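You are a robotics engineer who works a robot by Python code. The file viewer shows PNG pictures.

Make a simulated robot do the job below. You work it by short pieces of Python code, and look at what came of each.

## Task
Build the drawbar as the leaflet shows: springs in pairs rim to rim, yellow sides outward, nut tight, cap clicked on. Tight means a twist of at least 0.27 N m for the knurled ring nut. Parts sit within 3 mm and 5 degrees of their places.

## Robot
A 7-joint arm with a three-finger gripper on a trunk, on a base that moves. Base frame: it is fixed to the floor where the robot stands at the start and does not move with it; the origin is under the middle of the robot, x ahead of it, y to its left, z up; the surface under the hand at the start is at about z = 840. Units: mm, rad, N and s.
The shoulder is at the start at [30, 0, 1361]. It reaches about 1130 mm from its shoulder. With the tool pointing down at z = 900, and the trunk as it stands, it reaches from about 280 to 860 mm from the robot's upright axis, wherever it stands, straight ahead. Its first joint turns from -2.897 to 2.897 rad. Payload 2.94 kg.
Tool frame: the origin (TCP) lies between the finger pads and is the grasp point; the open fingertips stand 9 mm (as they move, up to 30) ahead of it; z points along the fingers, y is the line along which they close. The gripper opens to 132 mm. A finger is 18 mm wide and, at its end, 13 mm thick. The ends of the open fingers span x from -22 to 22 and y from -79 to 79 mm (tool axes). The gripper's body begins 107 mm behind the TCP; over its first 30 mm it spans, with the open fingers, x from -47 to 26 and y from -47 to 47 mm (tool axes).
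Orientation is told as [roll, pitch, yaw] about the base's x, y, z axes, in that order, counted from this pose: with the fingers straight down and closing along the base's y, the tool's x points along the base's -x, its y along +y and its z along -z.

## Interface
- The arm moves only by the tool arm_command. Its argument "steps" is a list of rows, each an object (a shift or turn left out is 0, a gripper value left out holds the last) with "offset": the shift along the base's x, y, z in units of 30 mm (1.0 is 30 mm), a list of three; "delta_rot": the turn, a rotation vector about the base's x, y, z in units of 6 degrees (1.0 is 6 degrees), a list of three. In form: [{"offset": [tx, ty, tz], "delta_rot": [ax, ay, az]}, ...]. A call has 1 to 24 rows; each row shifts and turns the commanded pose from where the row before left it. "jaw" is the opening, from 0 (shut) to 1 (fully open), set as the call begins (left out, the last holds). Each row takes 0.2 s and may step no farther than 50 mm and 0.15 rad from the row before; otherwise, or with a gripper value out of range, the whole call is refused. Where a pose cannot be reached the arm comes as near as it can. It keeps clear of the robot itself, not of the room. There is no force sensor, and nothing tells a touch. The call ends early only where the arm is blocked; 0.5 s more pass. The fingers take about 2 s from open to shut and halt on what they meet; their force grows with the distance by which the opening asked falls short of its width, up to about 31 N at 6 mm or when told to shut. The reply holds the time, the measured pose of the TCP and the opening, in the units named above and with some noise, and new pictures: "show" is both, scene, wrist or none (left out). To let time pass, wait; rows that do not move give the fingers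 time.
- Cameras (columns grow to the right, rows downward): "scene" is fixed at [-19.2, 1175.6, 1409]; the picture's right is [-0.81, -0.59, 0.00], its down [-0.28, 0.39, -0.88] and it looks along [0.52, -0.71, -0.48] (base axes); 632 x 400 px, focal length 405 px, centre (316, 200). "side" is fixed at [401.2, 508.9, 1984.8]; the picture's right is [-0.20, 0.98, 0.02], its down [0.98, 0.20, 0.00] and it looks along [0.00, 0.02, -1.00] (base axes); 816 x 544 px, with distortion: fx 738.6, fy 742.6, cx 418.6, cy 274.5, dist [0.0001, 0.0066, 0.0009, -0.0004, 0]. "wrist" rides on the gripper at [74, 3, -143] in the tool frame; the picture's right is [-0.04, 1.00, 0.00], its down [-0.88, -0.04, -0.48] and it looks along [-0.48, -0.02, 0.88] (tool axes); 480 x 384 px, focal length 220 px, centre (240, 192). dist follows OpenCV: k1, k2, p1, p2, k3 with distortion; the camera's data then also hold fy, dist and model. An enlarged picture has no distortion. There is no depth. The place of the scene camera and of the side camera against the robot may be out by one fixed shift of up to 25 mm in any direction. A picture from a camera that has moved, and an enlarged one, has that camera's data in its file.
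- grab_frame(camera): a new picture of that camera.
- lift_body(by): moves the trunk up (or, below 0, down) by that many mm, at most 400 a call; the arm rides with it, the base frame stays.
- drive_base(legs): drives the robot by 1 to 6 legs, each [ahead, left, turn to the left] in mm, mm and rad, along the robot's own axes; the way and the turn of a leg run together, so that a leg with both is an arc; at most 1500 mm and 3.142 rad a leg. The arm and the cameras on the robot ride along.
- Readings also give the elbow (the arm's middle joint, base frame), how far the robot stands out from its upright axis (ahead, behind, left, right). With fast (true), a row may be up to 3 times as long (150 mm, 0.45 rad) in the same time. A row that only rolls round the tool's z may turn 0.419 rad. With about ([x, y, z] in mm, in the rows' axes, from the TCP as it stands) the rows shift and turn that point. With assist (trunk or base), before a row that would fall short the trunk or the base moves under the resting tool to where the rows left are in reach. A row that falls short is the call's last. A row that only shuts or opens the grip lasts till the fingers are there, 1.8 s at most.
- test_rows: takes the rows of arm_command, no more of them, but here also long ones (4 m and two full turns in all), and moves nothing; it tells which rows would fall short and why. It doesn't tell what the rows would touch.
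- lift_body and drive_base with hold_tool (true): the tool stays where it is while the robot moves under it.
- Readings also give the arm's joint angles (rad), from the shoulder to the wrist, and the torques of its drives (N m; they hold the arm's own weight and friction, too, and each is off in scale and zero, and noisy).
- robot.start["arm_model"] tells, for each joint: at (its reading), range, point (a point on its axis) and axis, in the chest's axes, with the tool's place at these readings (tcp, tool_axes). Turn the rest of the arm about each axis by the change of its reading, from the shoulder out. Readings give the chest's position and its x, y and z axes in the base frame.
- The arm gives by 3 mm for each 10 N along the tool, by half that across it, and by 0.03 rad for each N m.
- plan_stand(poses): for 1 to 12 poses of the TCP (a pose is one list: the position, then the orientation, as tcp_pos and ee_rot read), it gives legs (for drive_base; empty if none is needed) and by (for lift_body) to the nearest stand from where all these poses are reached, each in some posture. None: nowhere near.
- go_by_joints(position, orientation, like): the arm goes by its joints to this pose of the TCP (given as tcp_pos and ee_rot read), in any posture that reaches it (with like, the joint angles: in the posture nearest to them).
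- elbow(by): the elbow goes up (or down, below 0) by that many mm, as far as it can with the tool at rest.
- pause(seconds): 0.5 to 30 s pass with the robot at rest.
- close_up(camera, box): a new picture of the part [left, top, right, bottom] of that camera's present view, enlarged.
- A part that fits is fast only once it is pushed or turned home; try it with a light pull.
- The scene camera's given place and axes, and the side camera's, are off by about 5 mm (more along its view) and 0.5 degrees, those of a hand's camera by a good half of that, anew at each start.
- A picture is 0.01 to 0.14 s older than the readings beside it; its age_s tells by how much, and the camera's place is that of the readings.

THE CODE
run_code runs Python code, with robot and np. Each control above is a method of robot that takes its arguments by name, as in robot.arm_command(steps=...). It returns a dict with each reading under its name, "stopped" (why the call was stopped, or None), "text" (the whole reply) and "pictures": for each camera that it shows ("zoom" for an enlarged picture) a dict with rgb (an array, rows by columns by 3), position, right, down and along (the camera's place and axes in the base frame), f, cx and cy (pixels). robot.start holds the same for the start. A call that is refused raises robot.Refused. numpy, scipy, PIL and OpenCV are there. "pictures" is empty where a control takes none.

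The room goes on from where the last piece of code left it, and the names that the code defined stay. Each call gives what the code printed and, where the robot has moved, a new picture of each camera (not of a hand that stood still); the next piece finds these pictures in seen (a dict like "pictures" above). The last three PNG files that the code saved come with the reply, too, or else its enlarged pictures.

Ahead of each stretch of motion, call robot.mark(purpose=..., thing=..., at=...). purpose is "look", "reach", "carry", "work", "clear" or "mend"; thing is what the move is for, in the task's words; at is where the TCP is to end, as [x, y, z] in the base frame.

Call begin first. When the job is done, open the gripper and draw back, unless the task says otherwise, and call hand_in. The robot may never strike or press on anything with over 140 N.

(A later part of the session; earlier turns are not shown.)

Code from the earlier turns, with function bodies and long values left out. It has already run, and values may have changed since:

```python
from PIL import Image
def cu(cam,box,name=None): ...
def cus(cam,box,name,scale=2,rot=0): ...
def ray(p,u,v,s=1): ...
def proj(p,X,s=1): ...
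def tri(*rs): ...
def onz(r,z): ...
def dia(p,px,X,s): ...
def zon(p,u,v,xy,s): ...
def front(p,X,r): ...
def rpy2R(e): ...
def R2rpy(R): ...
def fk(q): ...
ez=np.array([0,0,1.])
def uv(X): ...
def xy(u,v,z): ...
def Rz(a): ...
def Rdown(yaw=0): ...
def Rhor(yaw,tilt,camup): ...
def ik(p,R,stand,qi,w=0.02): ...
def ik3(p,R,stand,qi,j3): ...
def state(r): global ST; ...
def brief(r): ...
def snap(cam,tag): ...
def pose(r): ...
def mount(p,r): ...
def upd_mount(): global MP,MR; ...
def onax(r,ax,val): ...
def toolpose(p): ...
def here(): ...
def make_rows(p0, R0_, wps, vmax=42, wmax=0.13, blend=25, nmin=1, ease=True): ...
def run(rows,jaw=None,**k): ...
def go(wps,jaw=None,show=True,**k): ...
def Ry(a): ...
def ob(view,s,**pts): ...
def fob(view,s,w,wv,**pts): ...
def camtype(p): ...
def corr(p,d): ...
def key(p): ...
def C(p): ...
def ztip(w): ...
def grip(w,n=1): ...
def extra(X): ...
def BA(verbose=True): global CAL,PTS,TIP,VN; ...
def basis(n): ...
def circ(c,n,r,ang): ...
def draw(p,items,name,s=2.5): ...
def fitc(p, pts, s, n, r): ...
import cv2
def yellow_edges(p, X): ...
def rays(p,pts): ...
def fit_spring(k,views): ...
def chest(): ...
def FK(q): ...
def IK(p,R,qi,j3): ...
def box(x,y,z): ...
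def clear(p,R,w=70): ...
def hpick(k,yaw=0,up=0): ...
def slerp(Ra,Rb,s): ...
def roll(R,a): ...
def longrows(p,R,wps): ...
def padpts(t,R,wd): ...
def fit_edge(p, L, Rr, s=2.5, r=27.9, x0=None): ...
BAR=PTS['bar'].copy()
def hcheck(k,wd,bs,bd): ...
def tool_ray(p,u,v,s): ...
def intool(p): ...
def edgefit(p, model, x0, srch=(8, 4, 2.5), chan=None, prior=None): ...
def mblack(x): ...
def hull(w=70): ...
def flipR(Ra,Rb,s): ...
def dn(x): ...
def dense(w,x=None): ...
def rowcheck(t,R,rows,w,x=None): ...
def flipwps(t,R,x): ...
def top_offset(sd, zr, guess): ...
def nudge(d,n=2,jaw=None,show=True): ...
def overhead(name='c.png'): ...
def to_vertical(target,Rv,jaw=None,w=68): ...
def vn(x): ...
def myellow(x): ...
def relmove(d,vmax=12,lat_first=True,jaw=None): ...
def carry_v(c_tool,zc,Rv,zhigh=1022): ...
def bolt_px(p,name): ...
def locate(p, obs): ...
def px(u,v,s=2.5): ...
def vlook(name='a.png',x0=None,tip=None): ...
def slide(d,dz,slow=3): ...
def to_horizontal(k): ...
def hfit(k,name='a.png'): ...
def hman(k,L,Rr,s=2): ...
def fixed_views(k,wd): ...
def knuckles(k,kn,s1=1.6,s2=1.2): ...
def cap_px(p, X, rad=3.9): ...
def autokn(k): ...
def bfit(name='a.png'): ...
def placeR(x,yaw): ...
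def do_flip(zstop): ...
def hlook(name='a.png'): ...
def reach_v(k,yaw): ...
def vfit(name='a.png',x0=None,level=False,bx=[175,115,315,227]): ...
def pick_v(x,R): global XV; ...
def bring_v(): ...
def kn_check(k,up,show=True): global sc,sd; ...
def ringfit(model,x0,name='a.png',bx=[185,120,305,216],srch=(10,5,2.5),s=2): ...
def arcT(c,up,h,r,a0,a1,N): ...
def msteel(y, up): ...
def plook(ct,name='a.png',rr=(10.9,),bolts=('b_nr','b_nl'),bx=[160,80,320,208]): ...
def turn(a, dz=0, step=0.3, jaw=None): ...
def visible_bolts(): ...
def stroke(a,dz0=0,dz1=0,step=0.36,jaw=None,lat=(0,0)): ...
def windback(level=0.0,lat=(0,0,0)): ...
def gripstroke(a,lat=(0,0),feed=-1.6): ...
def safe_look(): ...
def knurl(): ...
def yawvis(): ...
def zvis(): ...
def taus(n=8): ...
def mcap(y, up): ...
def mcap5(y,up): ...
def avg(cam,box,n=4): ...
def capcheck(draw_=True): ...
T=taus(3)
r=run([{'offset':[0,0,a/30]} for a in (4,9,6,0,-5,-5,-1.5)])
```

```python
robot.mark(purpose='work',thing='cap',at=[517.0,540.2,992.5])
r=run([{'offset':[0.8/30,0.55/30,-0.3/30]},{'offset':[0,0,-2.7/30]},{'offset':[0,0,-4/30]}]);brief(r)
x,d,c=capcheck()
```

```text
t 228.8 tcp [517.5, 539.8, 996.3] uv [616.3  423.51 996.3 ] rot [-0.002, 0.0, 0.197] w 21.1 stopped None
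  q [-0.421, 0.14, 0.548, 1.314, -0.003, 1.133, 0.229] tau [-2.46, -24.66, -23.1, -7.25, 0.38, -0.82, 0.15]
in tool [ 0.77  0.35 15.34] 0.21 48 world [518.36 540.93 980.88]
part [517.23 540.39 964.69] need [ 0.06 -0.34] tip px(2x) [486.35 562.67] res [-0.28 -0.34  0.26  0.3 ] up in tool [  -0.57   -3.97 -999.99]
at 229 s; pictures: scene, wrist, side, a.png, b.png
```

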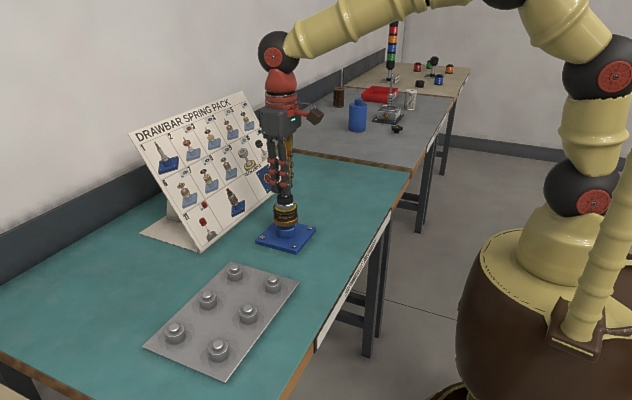

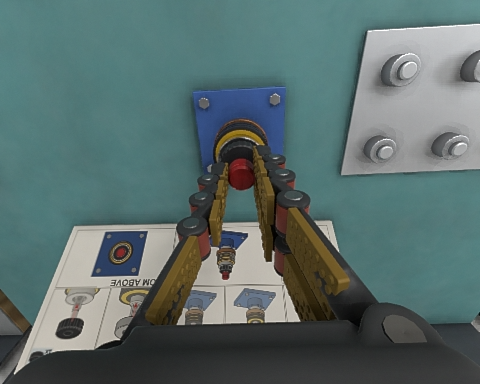

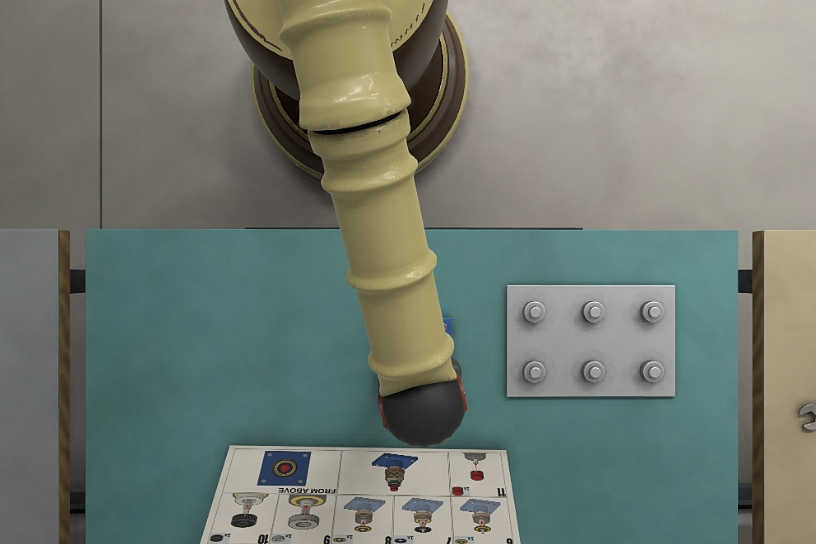

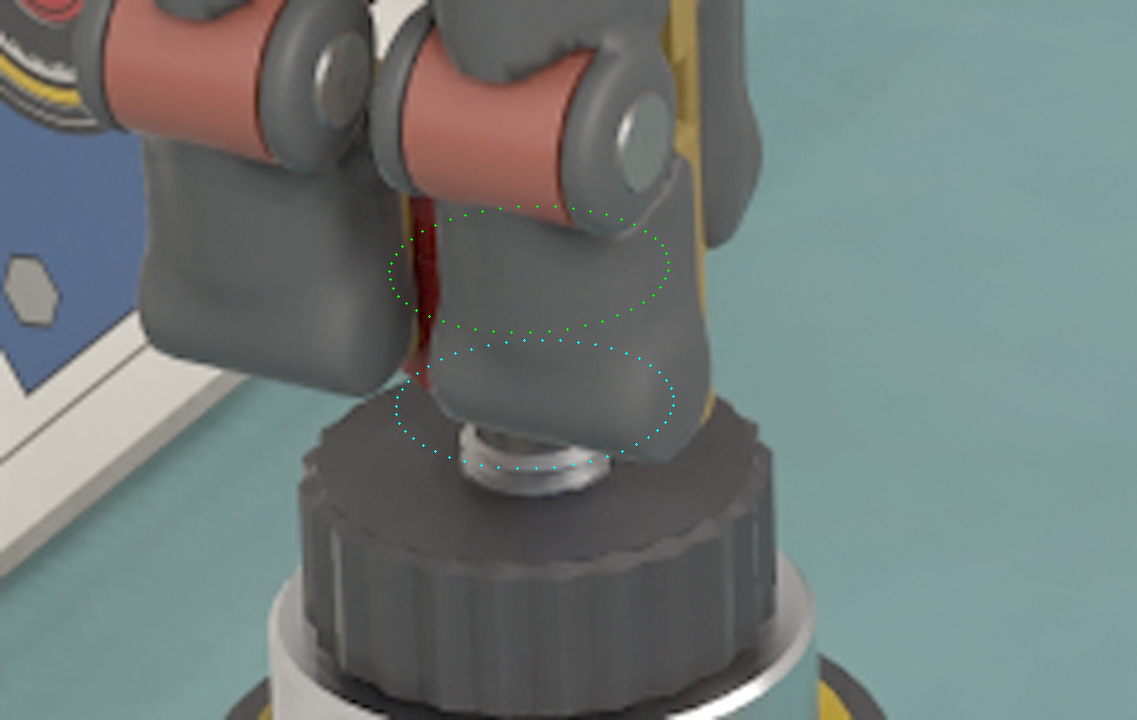

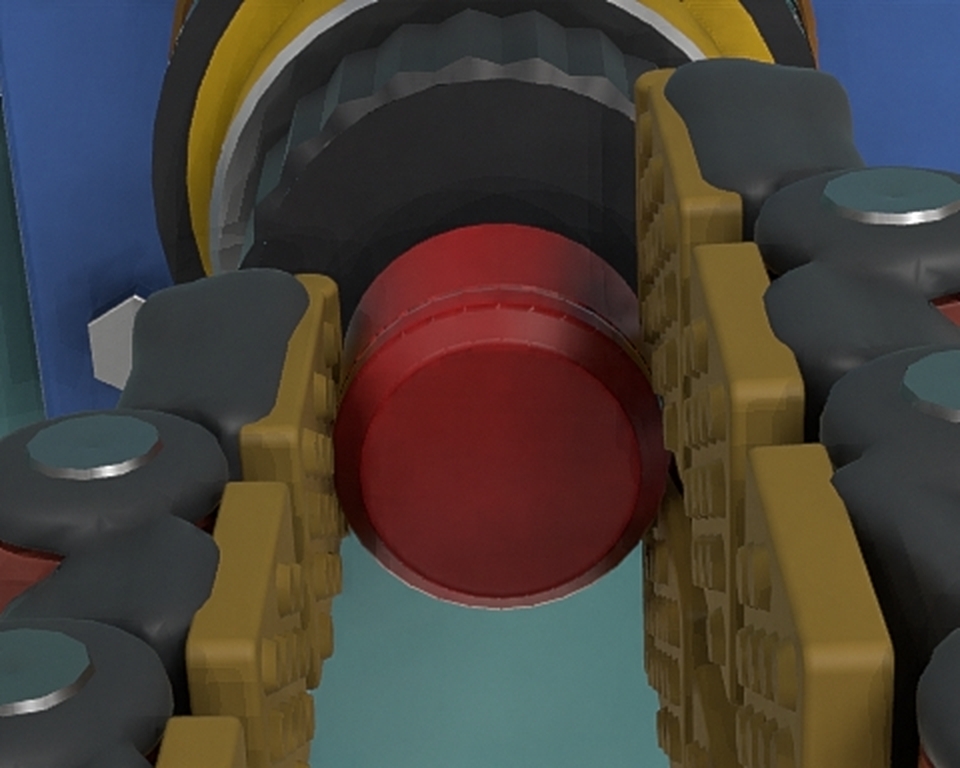

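```python
BX=[274,183,298,202]
REF=avg('scene',BX,3)['rgb']
def fz():
    im=avg('scene',BX,3)['rgb'];T_=REF[30:150,215:385]
    m=cv2.matchTemplate(im.astype(np.float32),T_.astype(np.float32),cv2.TM_CCOEFF_NORMED);iy,ix=np.unravel_index(m.argmax(),m.shape)
    dy=iy+0.5*(m[iy-1,ix]-m[iy+1,ix])/(m[iy-1,ix]-2*m[iy,ix]+m[iy+1,ix])-30
    w=C(cu('scene',BX));s=(proj(w,BAR-ez)-proj(w,BAR))[1]
    tq=ST['joint torques'];F=((tq[1]+24.4)/0.6+(tq[2]+23.1)/0.57)/2
    xt=ringfit(mcap,[0.77,0.35,15.3],name=None,bx=[200,140,280,204],srch=(10,5,2.5))[0]
    print('finger down by',round(dy/s,2),'dx px',ix-215,'push N',round(F,1),'cap top in tool',xt[2].round(2),'match',m.max().round(3));return dy/s
nudge([-0.25,-0.1,-7.5],n=2);fz()
nudge([0,0,-3.5],n=1);fz()
nudge([0,0,-5.5],n=2);fz()
capcheck();
```

```text
t 229.5 tcp [517.0, 539.9, 993.8] uv [615.83 423.71 993.8 ] rot [-0.001, -0.002, 0.197] w 21.1 stopped None
  q [-0.419, 0.143, 0.552, 1.316, -0.003, 1.124, 0.227] tau [-2.56, -19.15, -19.47, -6.04, 0.16, -1.17, 0.18]
in tool [ 0.71  0.38 15.43] 0.22 48 world [517.97 541.73 978.08]
finger down by 3.58 dx px 2 push N 7.6 cap top in tool 15.43 match 0.99
t 230.1 tcp [517.5, 539.9, 992.5] uv [616.32 423.61 992.5 ] rot [-0.001, 0.0, 0.197] w 21.1 stopped None
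  q [-0.419, 0.148, 0.552, 1.312, -0.002, 1.126, 0.225] tau [-0.41, -16.98, -15.8, -4.26, -0.15, -2.23, 0.09]
in tool [ 0.8   0.38 15.33] 0.22 48 world [516.91 540.3  977.08]
finger down by 4.63 dx px 5 push N 12.6 cap top in tool 15.33 match 0.994
t 230.7 tcp [517.5, 539.9, 992.5] uv [616.32 423.61 992.5 ] rot [-0.001, -0.002, 0.197] w 21.1 stopped None
  q [-0.419, 0.152, 0.552, 1.311, -0.003, 1.124, 0.227] tau [-2.3, -10.62, -11.03, -2.64, 0.14, -2.36, 0.15]
in tool [ 0.78  0.37 15.37] 0.22 48 world [516.95 540.21 977.03]
finger down by 4.71 dx px 5 push N 22.1 cap top in tool 15.37 match 0.995
in tool [ 0.78  0.37 15.38] 0.22 49 world [516.95 540.22 977.02]
part [517.07 539.94 960.56] need [0.22 0.11] tip px(2x) [489.93 577.18] res [-0.15  0.13  0.13 -0.11] up in tool [   -2.35    -1.06 -1000.  ]
at 231 s; pictures: scene, wrist, side, a.png, b.png
```

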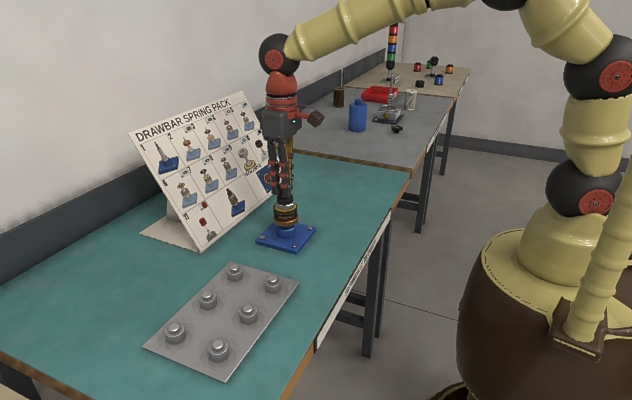

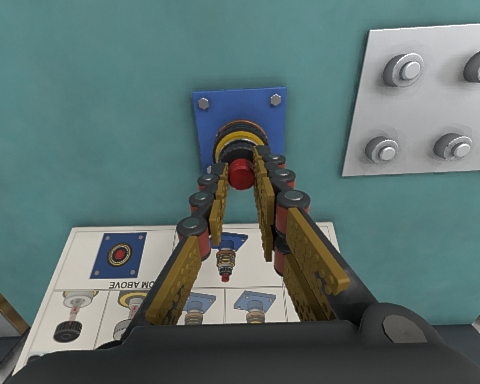

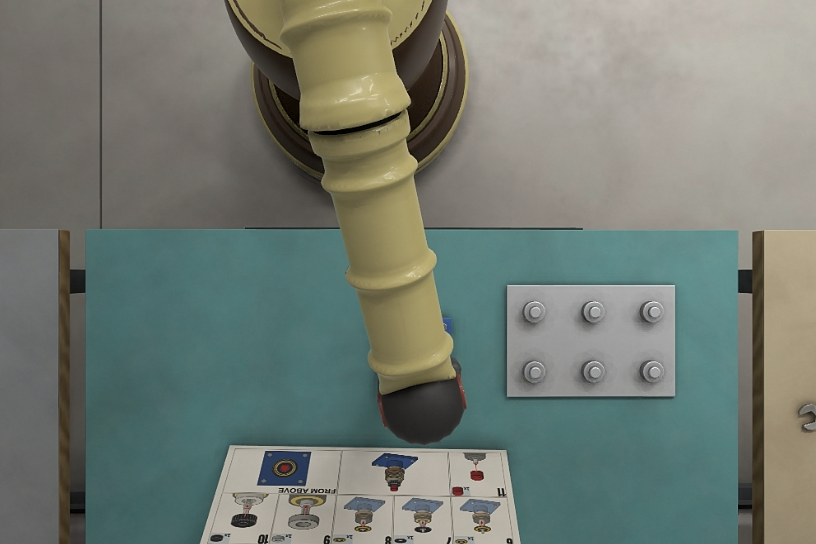

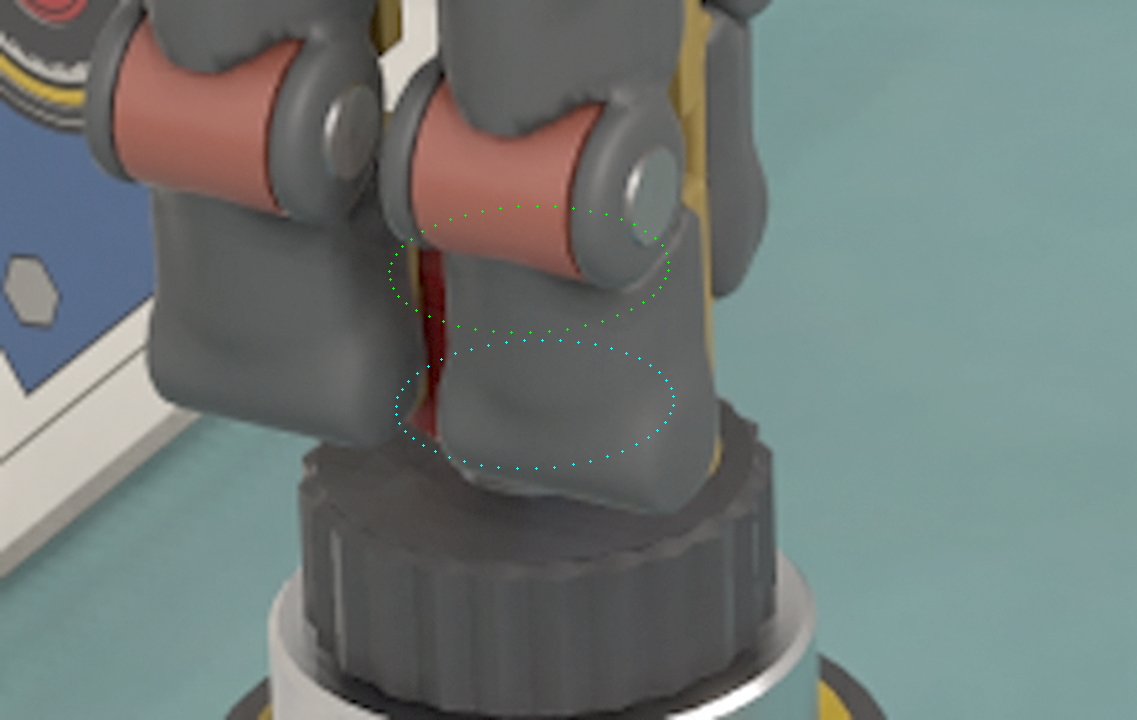

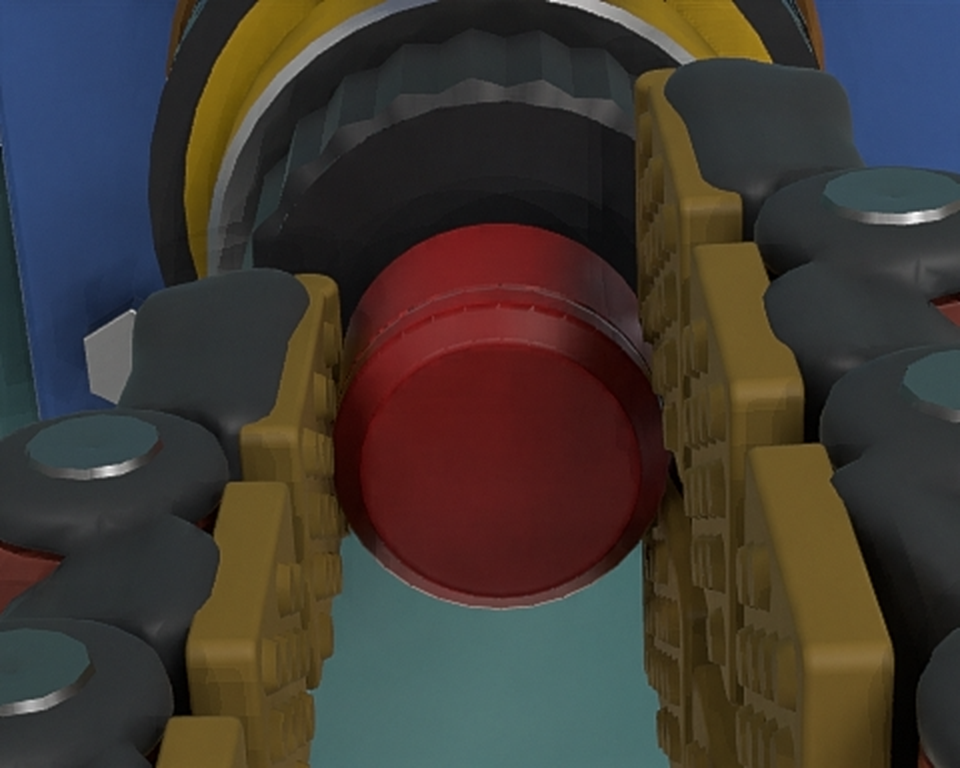

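```python
r=run([{'offset':[0,0,a/30]} for a in (5,5,2.5,1.3,0,0,0)]);brief(r);fz()
T=taus(2);fz()
```

```text
t 232.2 tcp [517.6, 539.9, 992.4] uv [616.42 423.59 992.4 ] rot [-0.001, 0.0, 0.197] w 21.1 stopped None
  q [-0.419, 0.14, 0.552, 1.319, -0.002, 1.124, 0.225] tau [-2.05, -25.83, -25.31, -8.28, 0.58, -0.98, 0.08]
in tool [ 0.84  0.38 15.24] 0.21 49 world [516.91 540.27 977.09]
finger down by 4.74 dx px 4 push N -3.1 cap top in tool 15.24 match 0.992
J7 [0.16 0.17] mean [ -2.75 -26.2  -25.51  -8.06   0.46  -0.84   0.17]
in tool [ 0.78  0.39 15.33] 0.21 48 world [518.07 541.48 976.39]
finger down by 4.65 dx px 4 push N -3.6 cap top in tool 15.33 match 0.991
at 233 s; pictures: scene, wrist, side, 684_zoom.png, 685_zoom.png, 686_zoom.png
```

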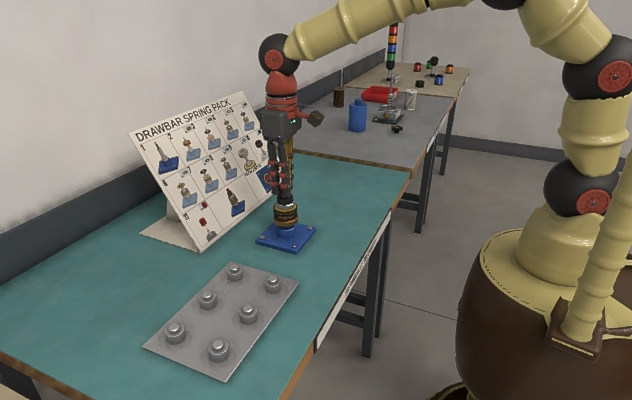

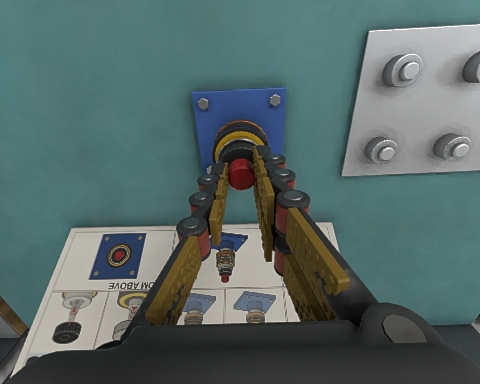

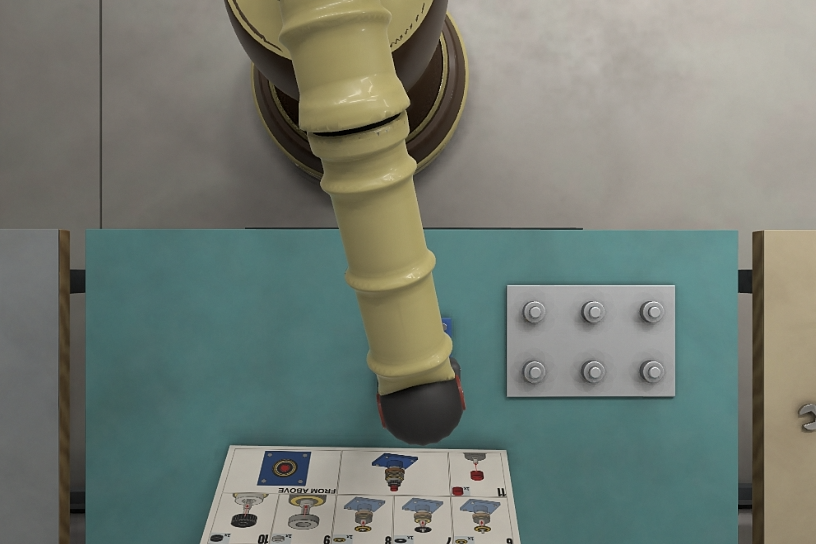

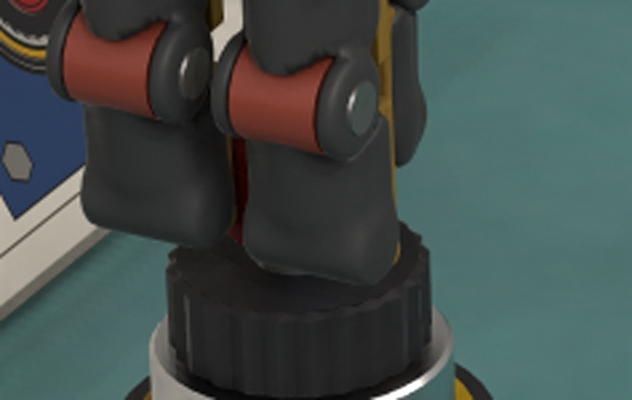

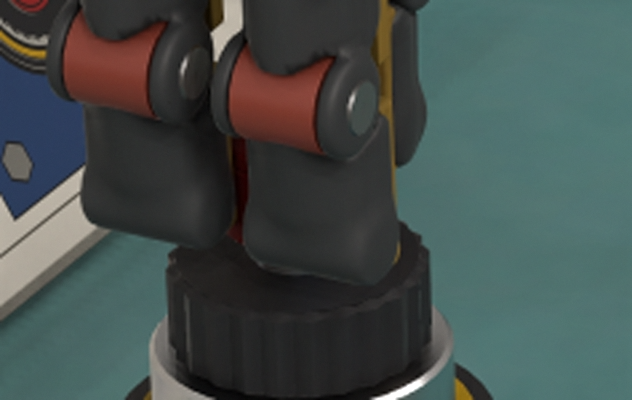

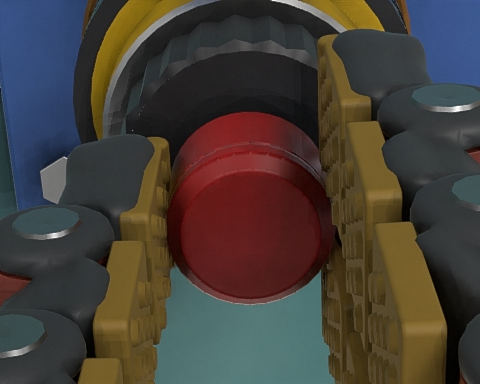

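```python
robot.mark(purpose='clear',thing='cap',at=[400.0,505.0,1100.0])
r=run([{'offset':[0,0,-2.5/30]}]);brief(r)
grip(44);assert ST['gripper_width']>40
t,R=here()
wps=[(t+[0,0,45],R),(np.array([480,530,1080.]),R),(np.array([400,505,1100.]),R)]
rows=make_rows(t,R,wps,vmax=38,blend=18);o=rowcheck(t,R,rows,60)
go(wps,jaw=132,vmax=38,blend=18)
p=avg('scene',[255,175,325,240],3);q=dict(C(p));q['rgb']=np.clip(255*(p['rgb']/255.)**0.75,0,255).astype(np.uint8)
draw(q,[(circ(np.r_[BAR[:2],960.5],ez,11,np.linspace(0,6.28,36)),'cyan')],'a.png',2)
cus('side',[376,325,456,400],'b.png',1.2)
```

```text
t 233.7 tcp [517.5, 539.8, 992.4] uv [616.3  423.51 992.4 ] rot [0.003, 0.0, 0.201] w 21.1 stopped None
  q [-0.417, 0.14, 0.552, 1.321, 0.002, 1.122, 0.223] tau [-2.41, -23.8, -22.89, -7.78, 0.39, -0.97, 0.07]
t 235.0 tcp [517.6, 539.7, 991.0] uv [616.38 423.39 991.  ] rot [0.003, 0.002, 0.201] w 44.0 stopped None
  q [-0.417, 0.141, 0.552, 1.319, 0.002, 1.124, 0.222] tau [-2.1, -24.55, -24.1, -7.44, 0.08, -0.12, 0.15]
rows 7 min table 129.0 min bar 19.8 at 0 max rot 2.0305523644970913e-17
t 236.9 tcp [398.1, 505.3, 1100.7] uv [ 492.39  413.97 1100.7 ] rot [0.005, 0.002, 0.202] w 132.1 stopped None
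  q [-0.452, -0.187, 0.511, 1.548, 0.003, 1.264, 0.255] tau [-1.92, -16.7, -20.62, -6.95, 0.13, -0.3, 0.12]
  err [-1.66  0.31  0.45] [0.13 0.07 0.04]
at 237 s; pictures: scene, wrist, side, a.png, b.png
```

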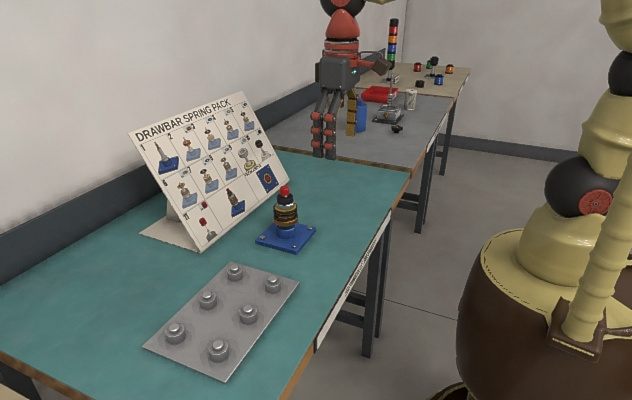

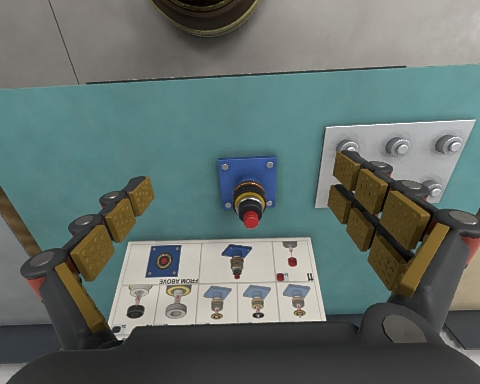

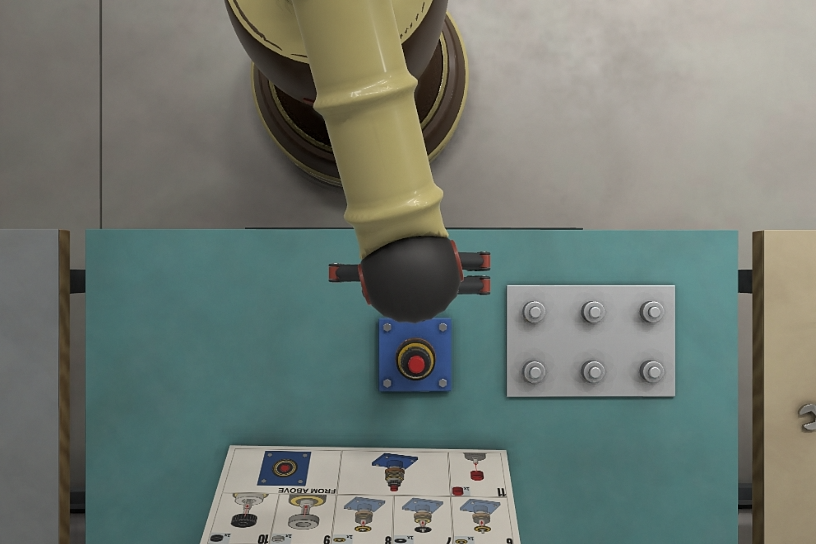

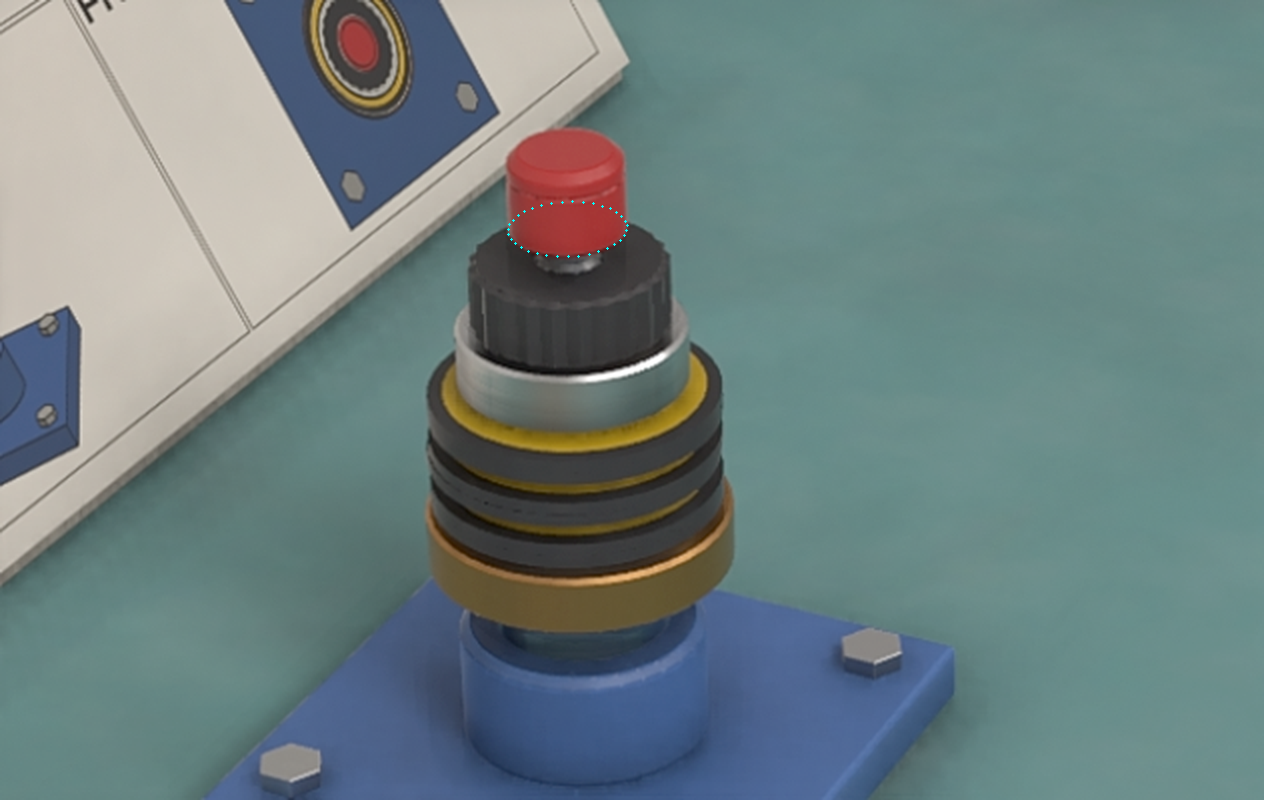

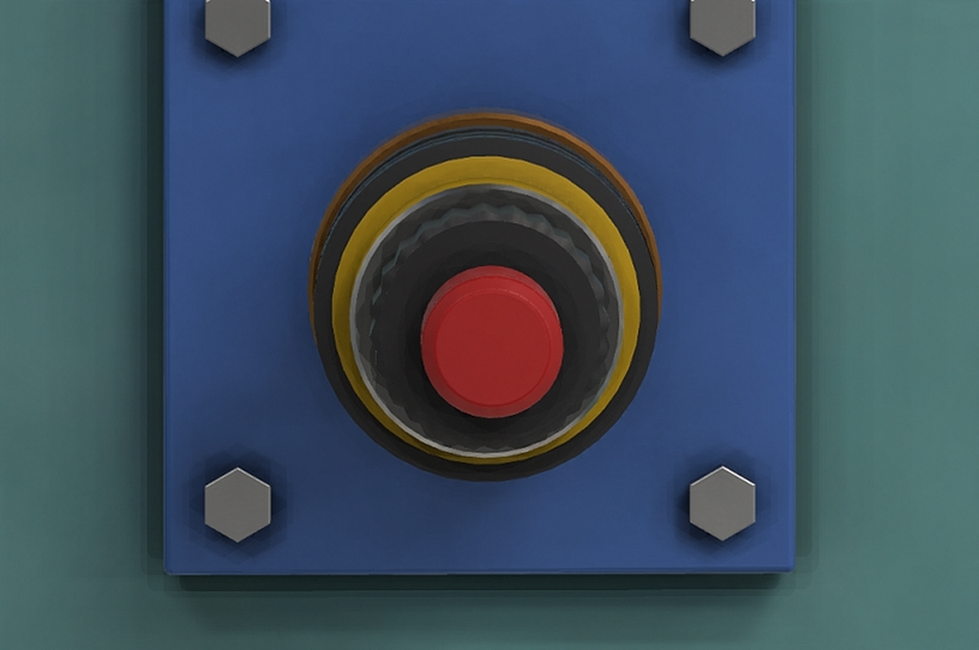

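```python
p=avg('side',[360,445,430,500],3);Image.fromarray(p['rgb']).rotate(180).save('a.png')
p=avg('scene',[215,180,260,222],3);Image.fromarray(p['rgb']).resize((1264,800),Image.LANCZOS).save('b.png')
p=avg('side',[200,440,540,544],2);Image.fromarray(p['rgb']).rotate(180).resize((1428,952),Image.LANCZOS).save('c.png')
```

```text
at 237 s; pictures: a.png, b.png, c.png
```

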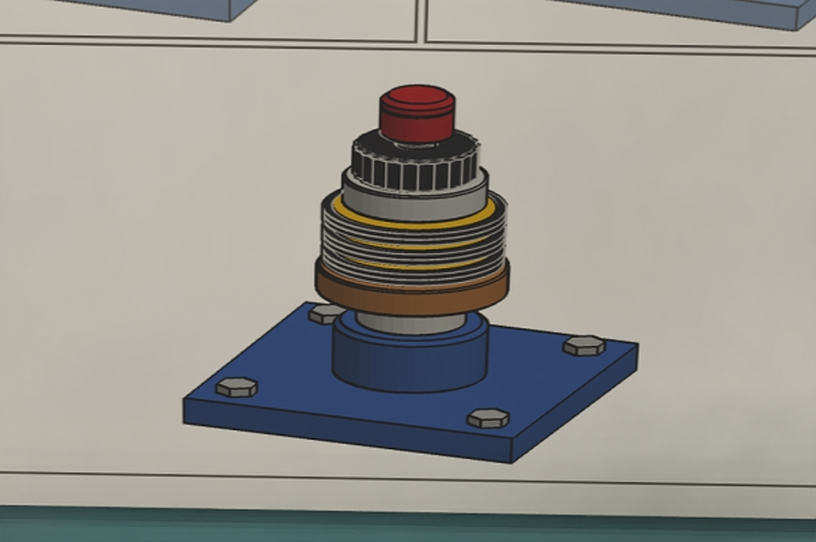

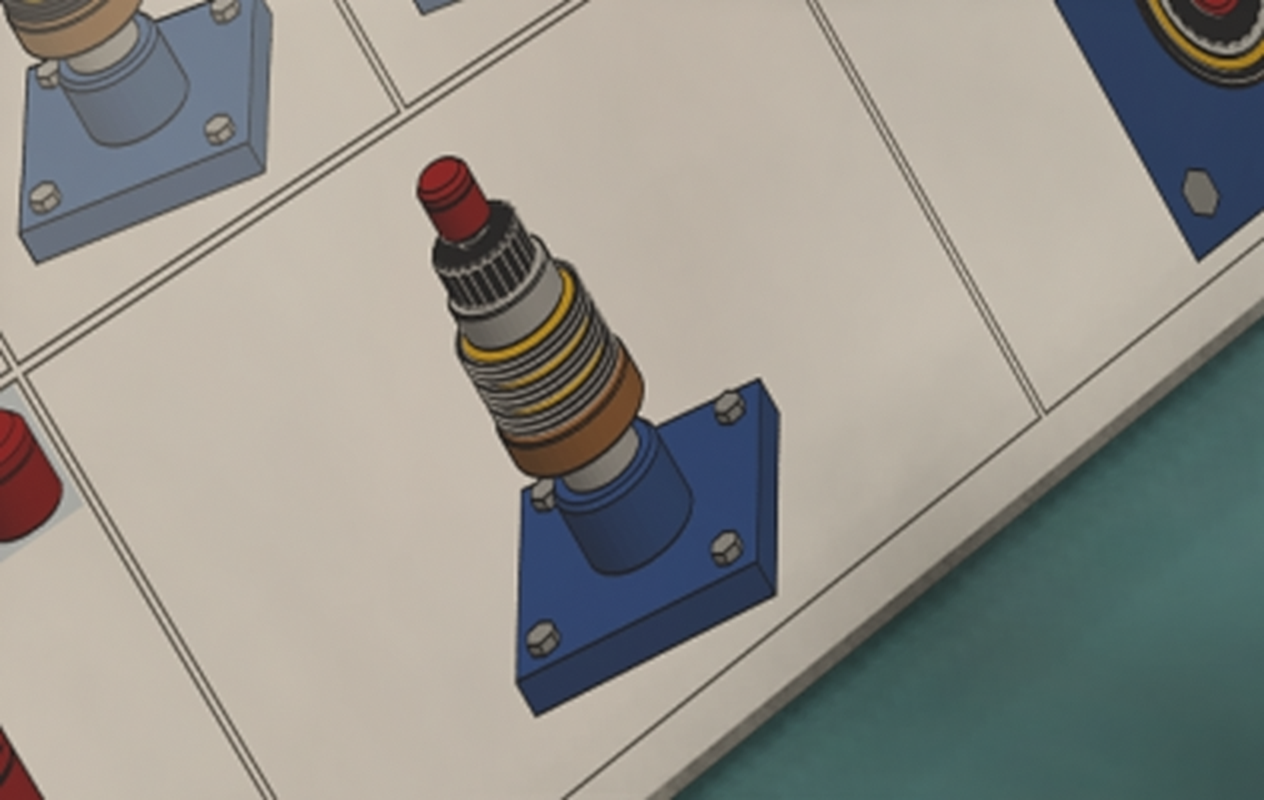

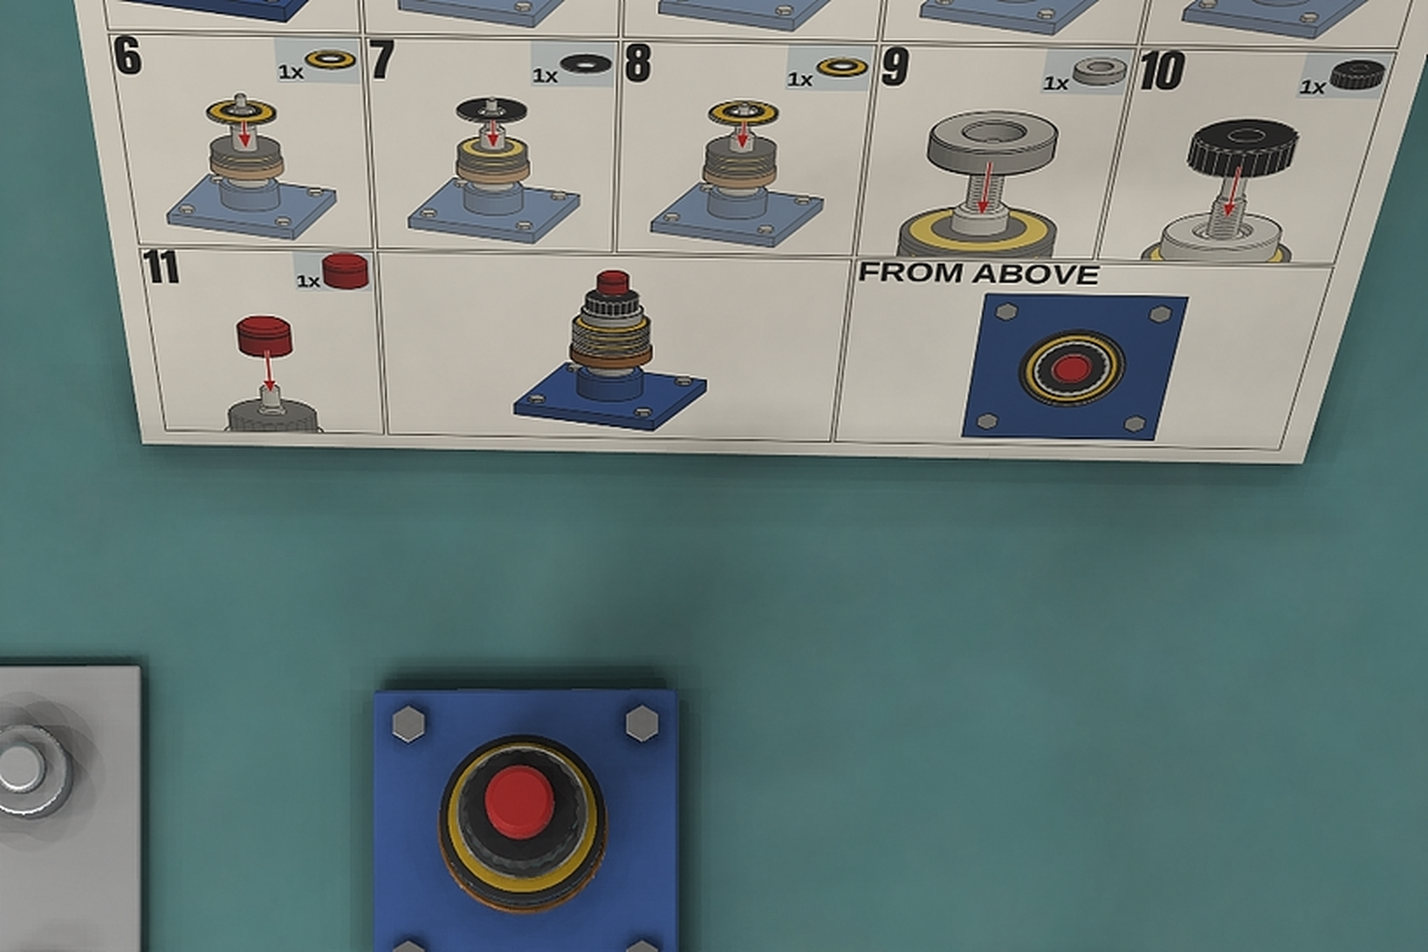

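Request:
hand_in()

```text
Handed in.
```

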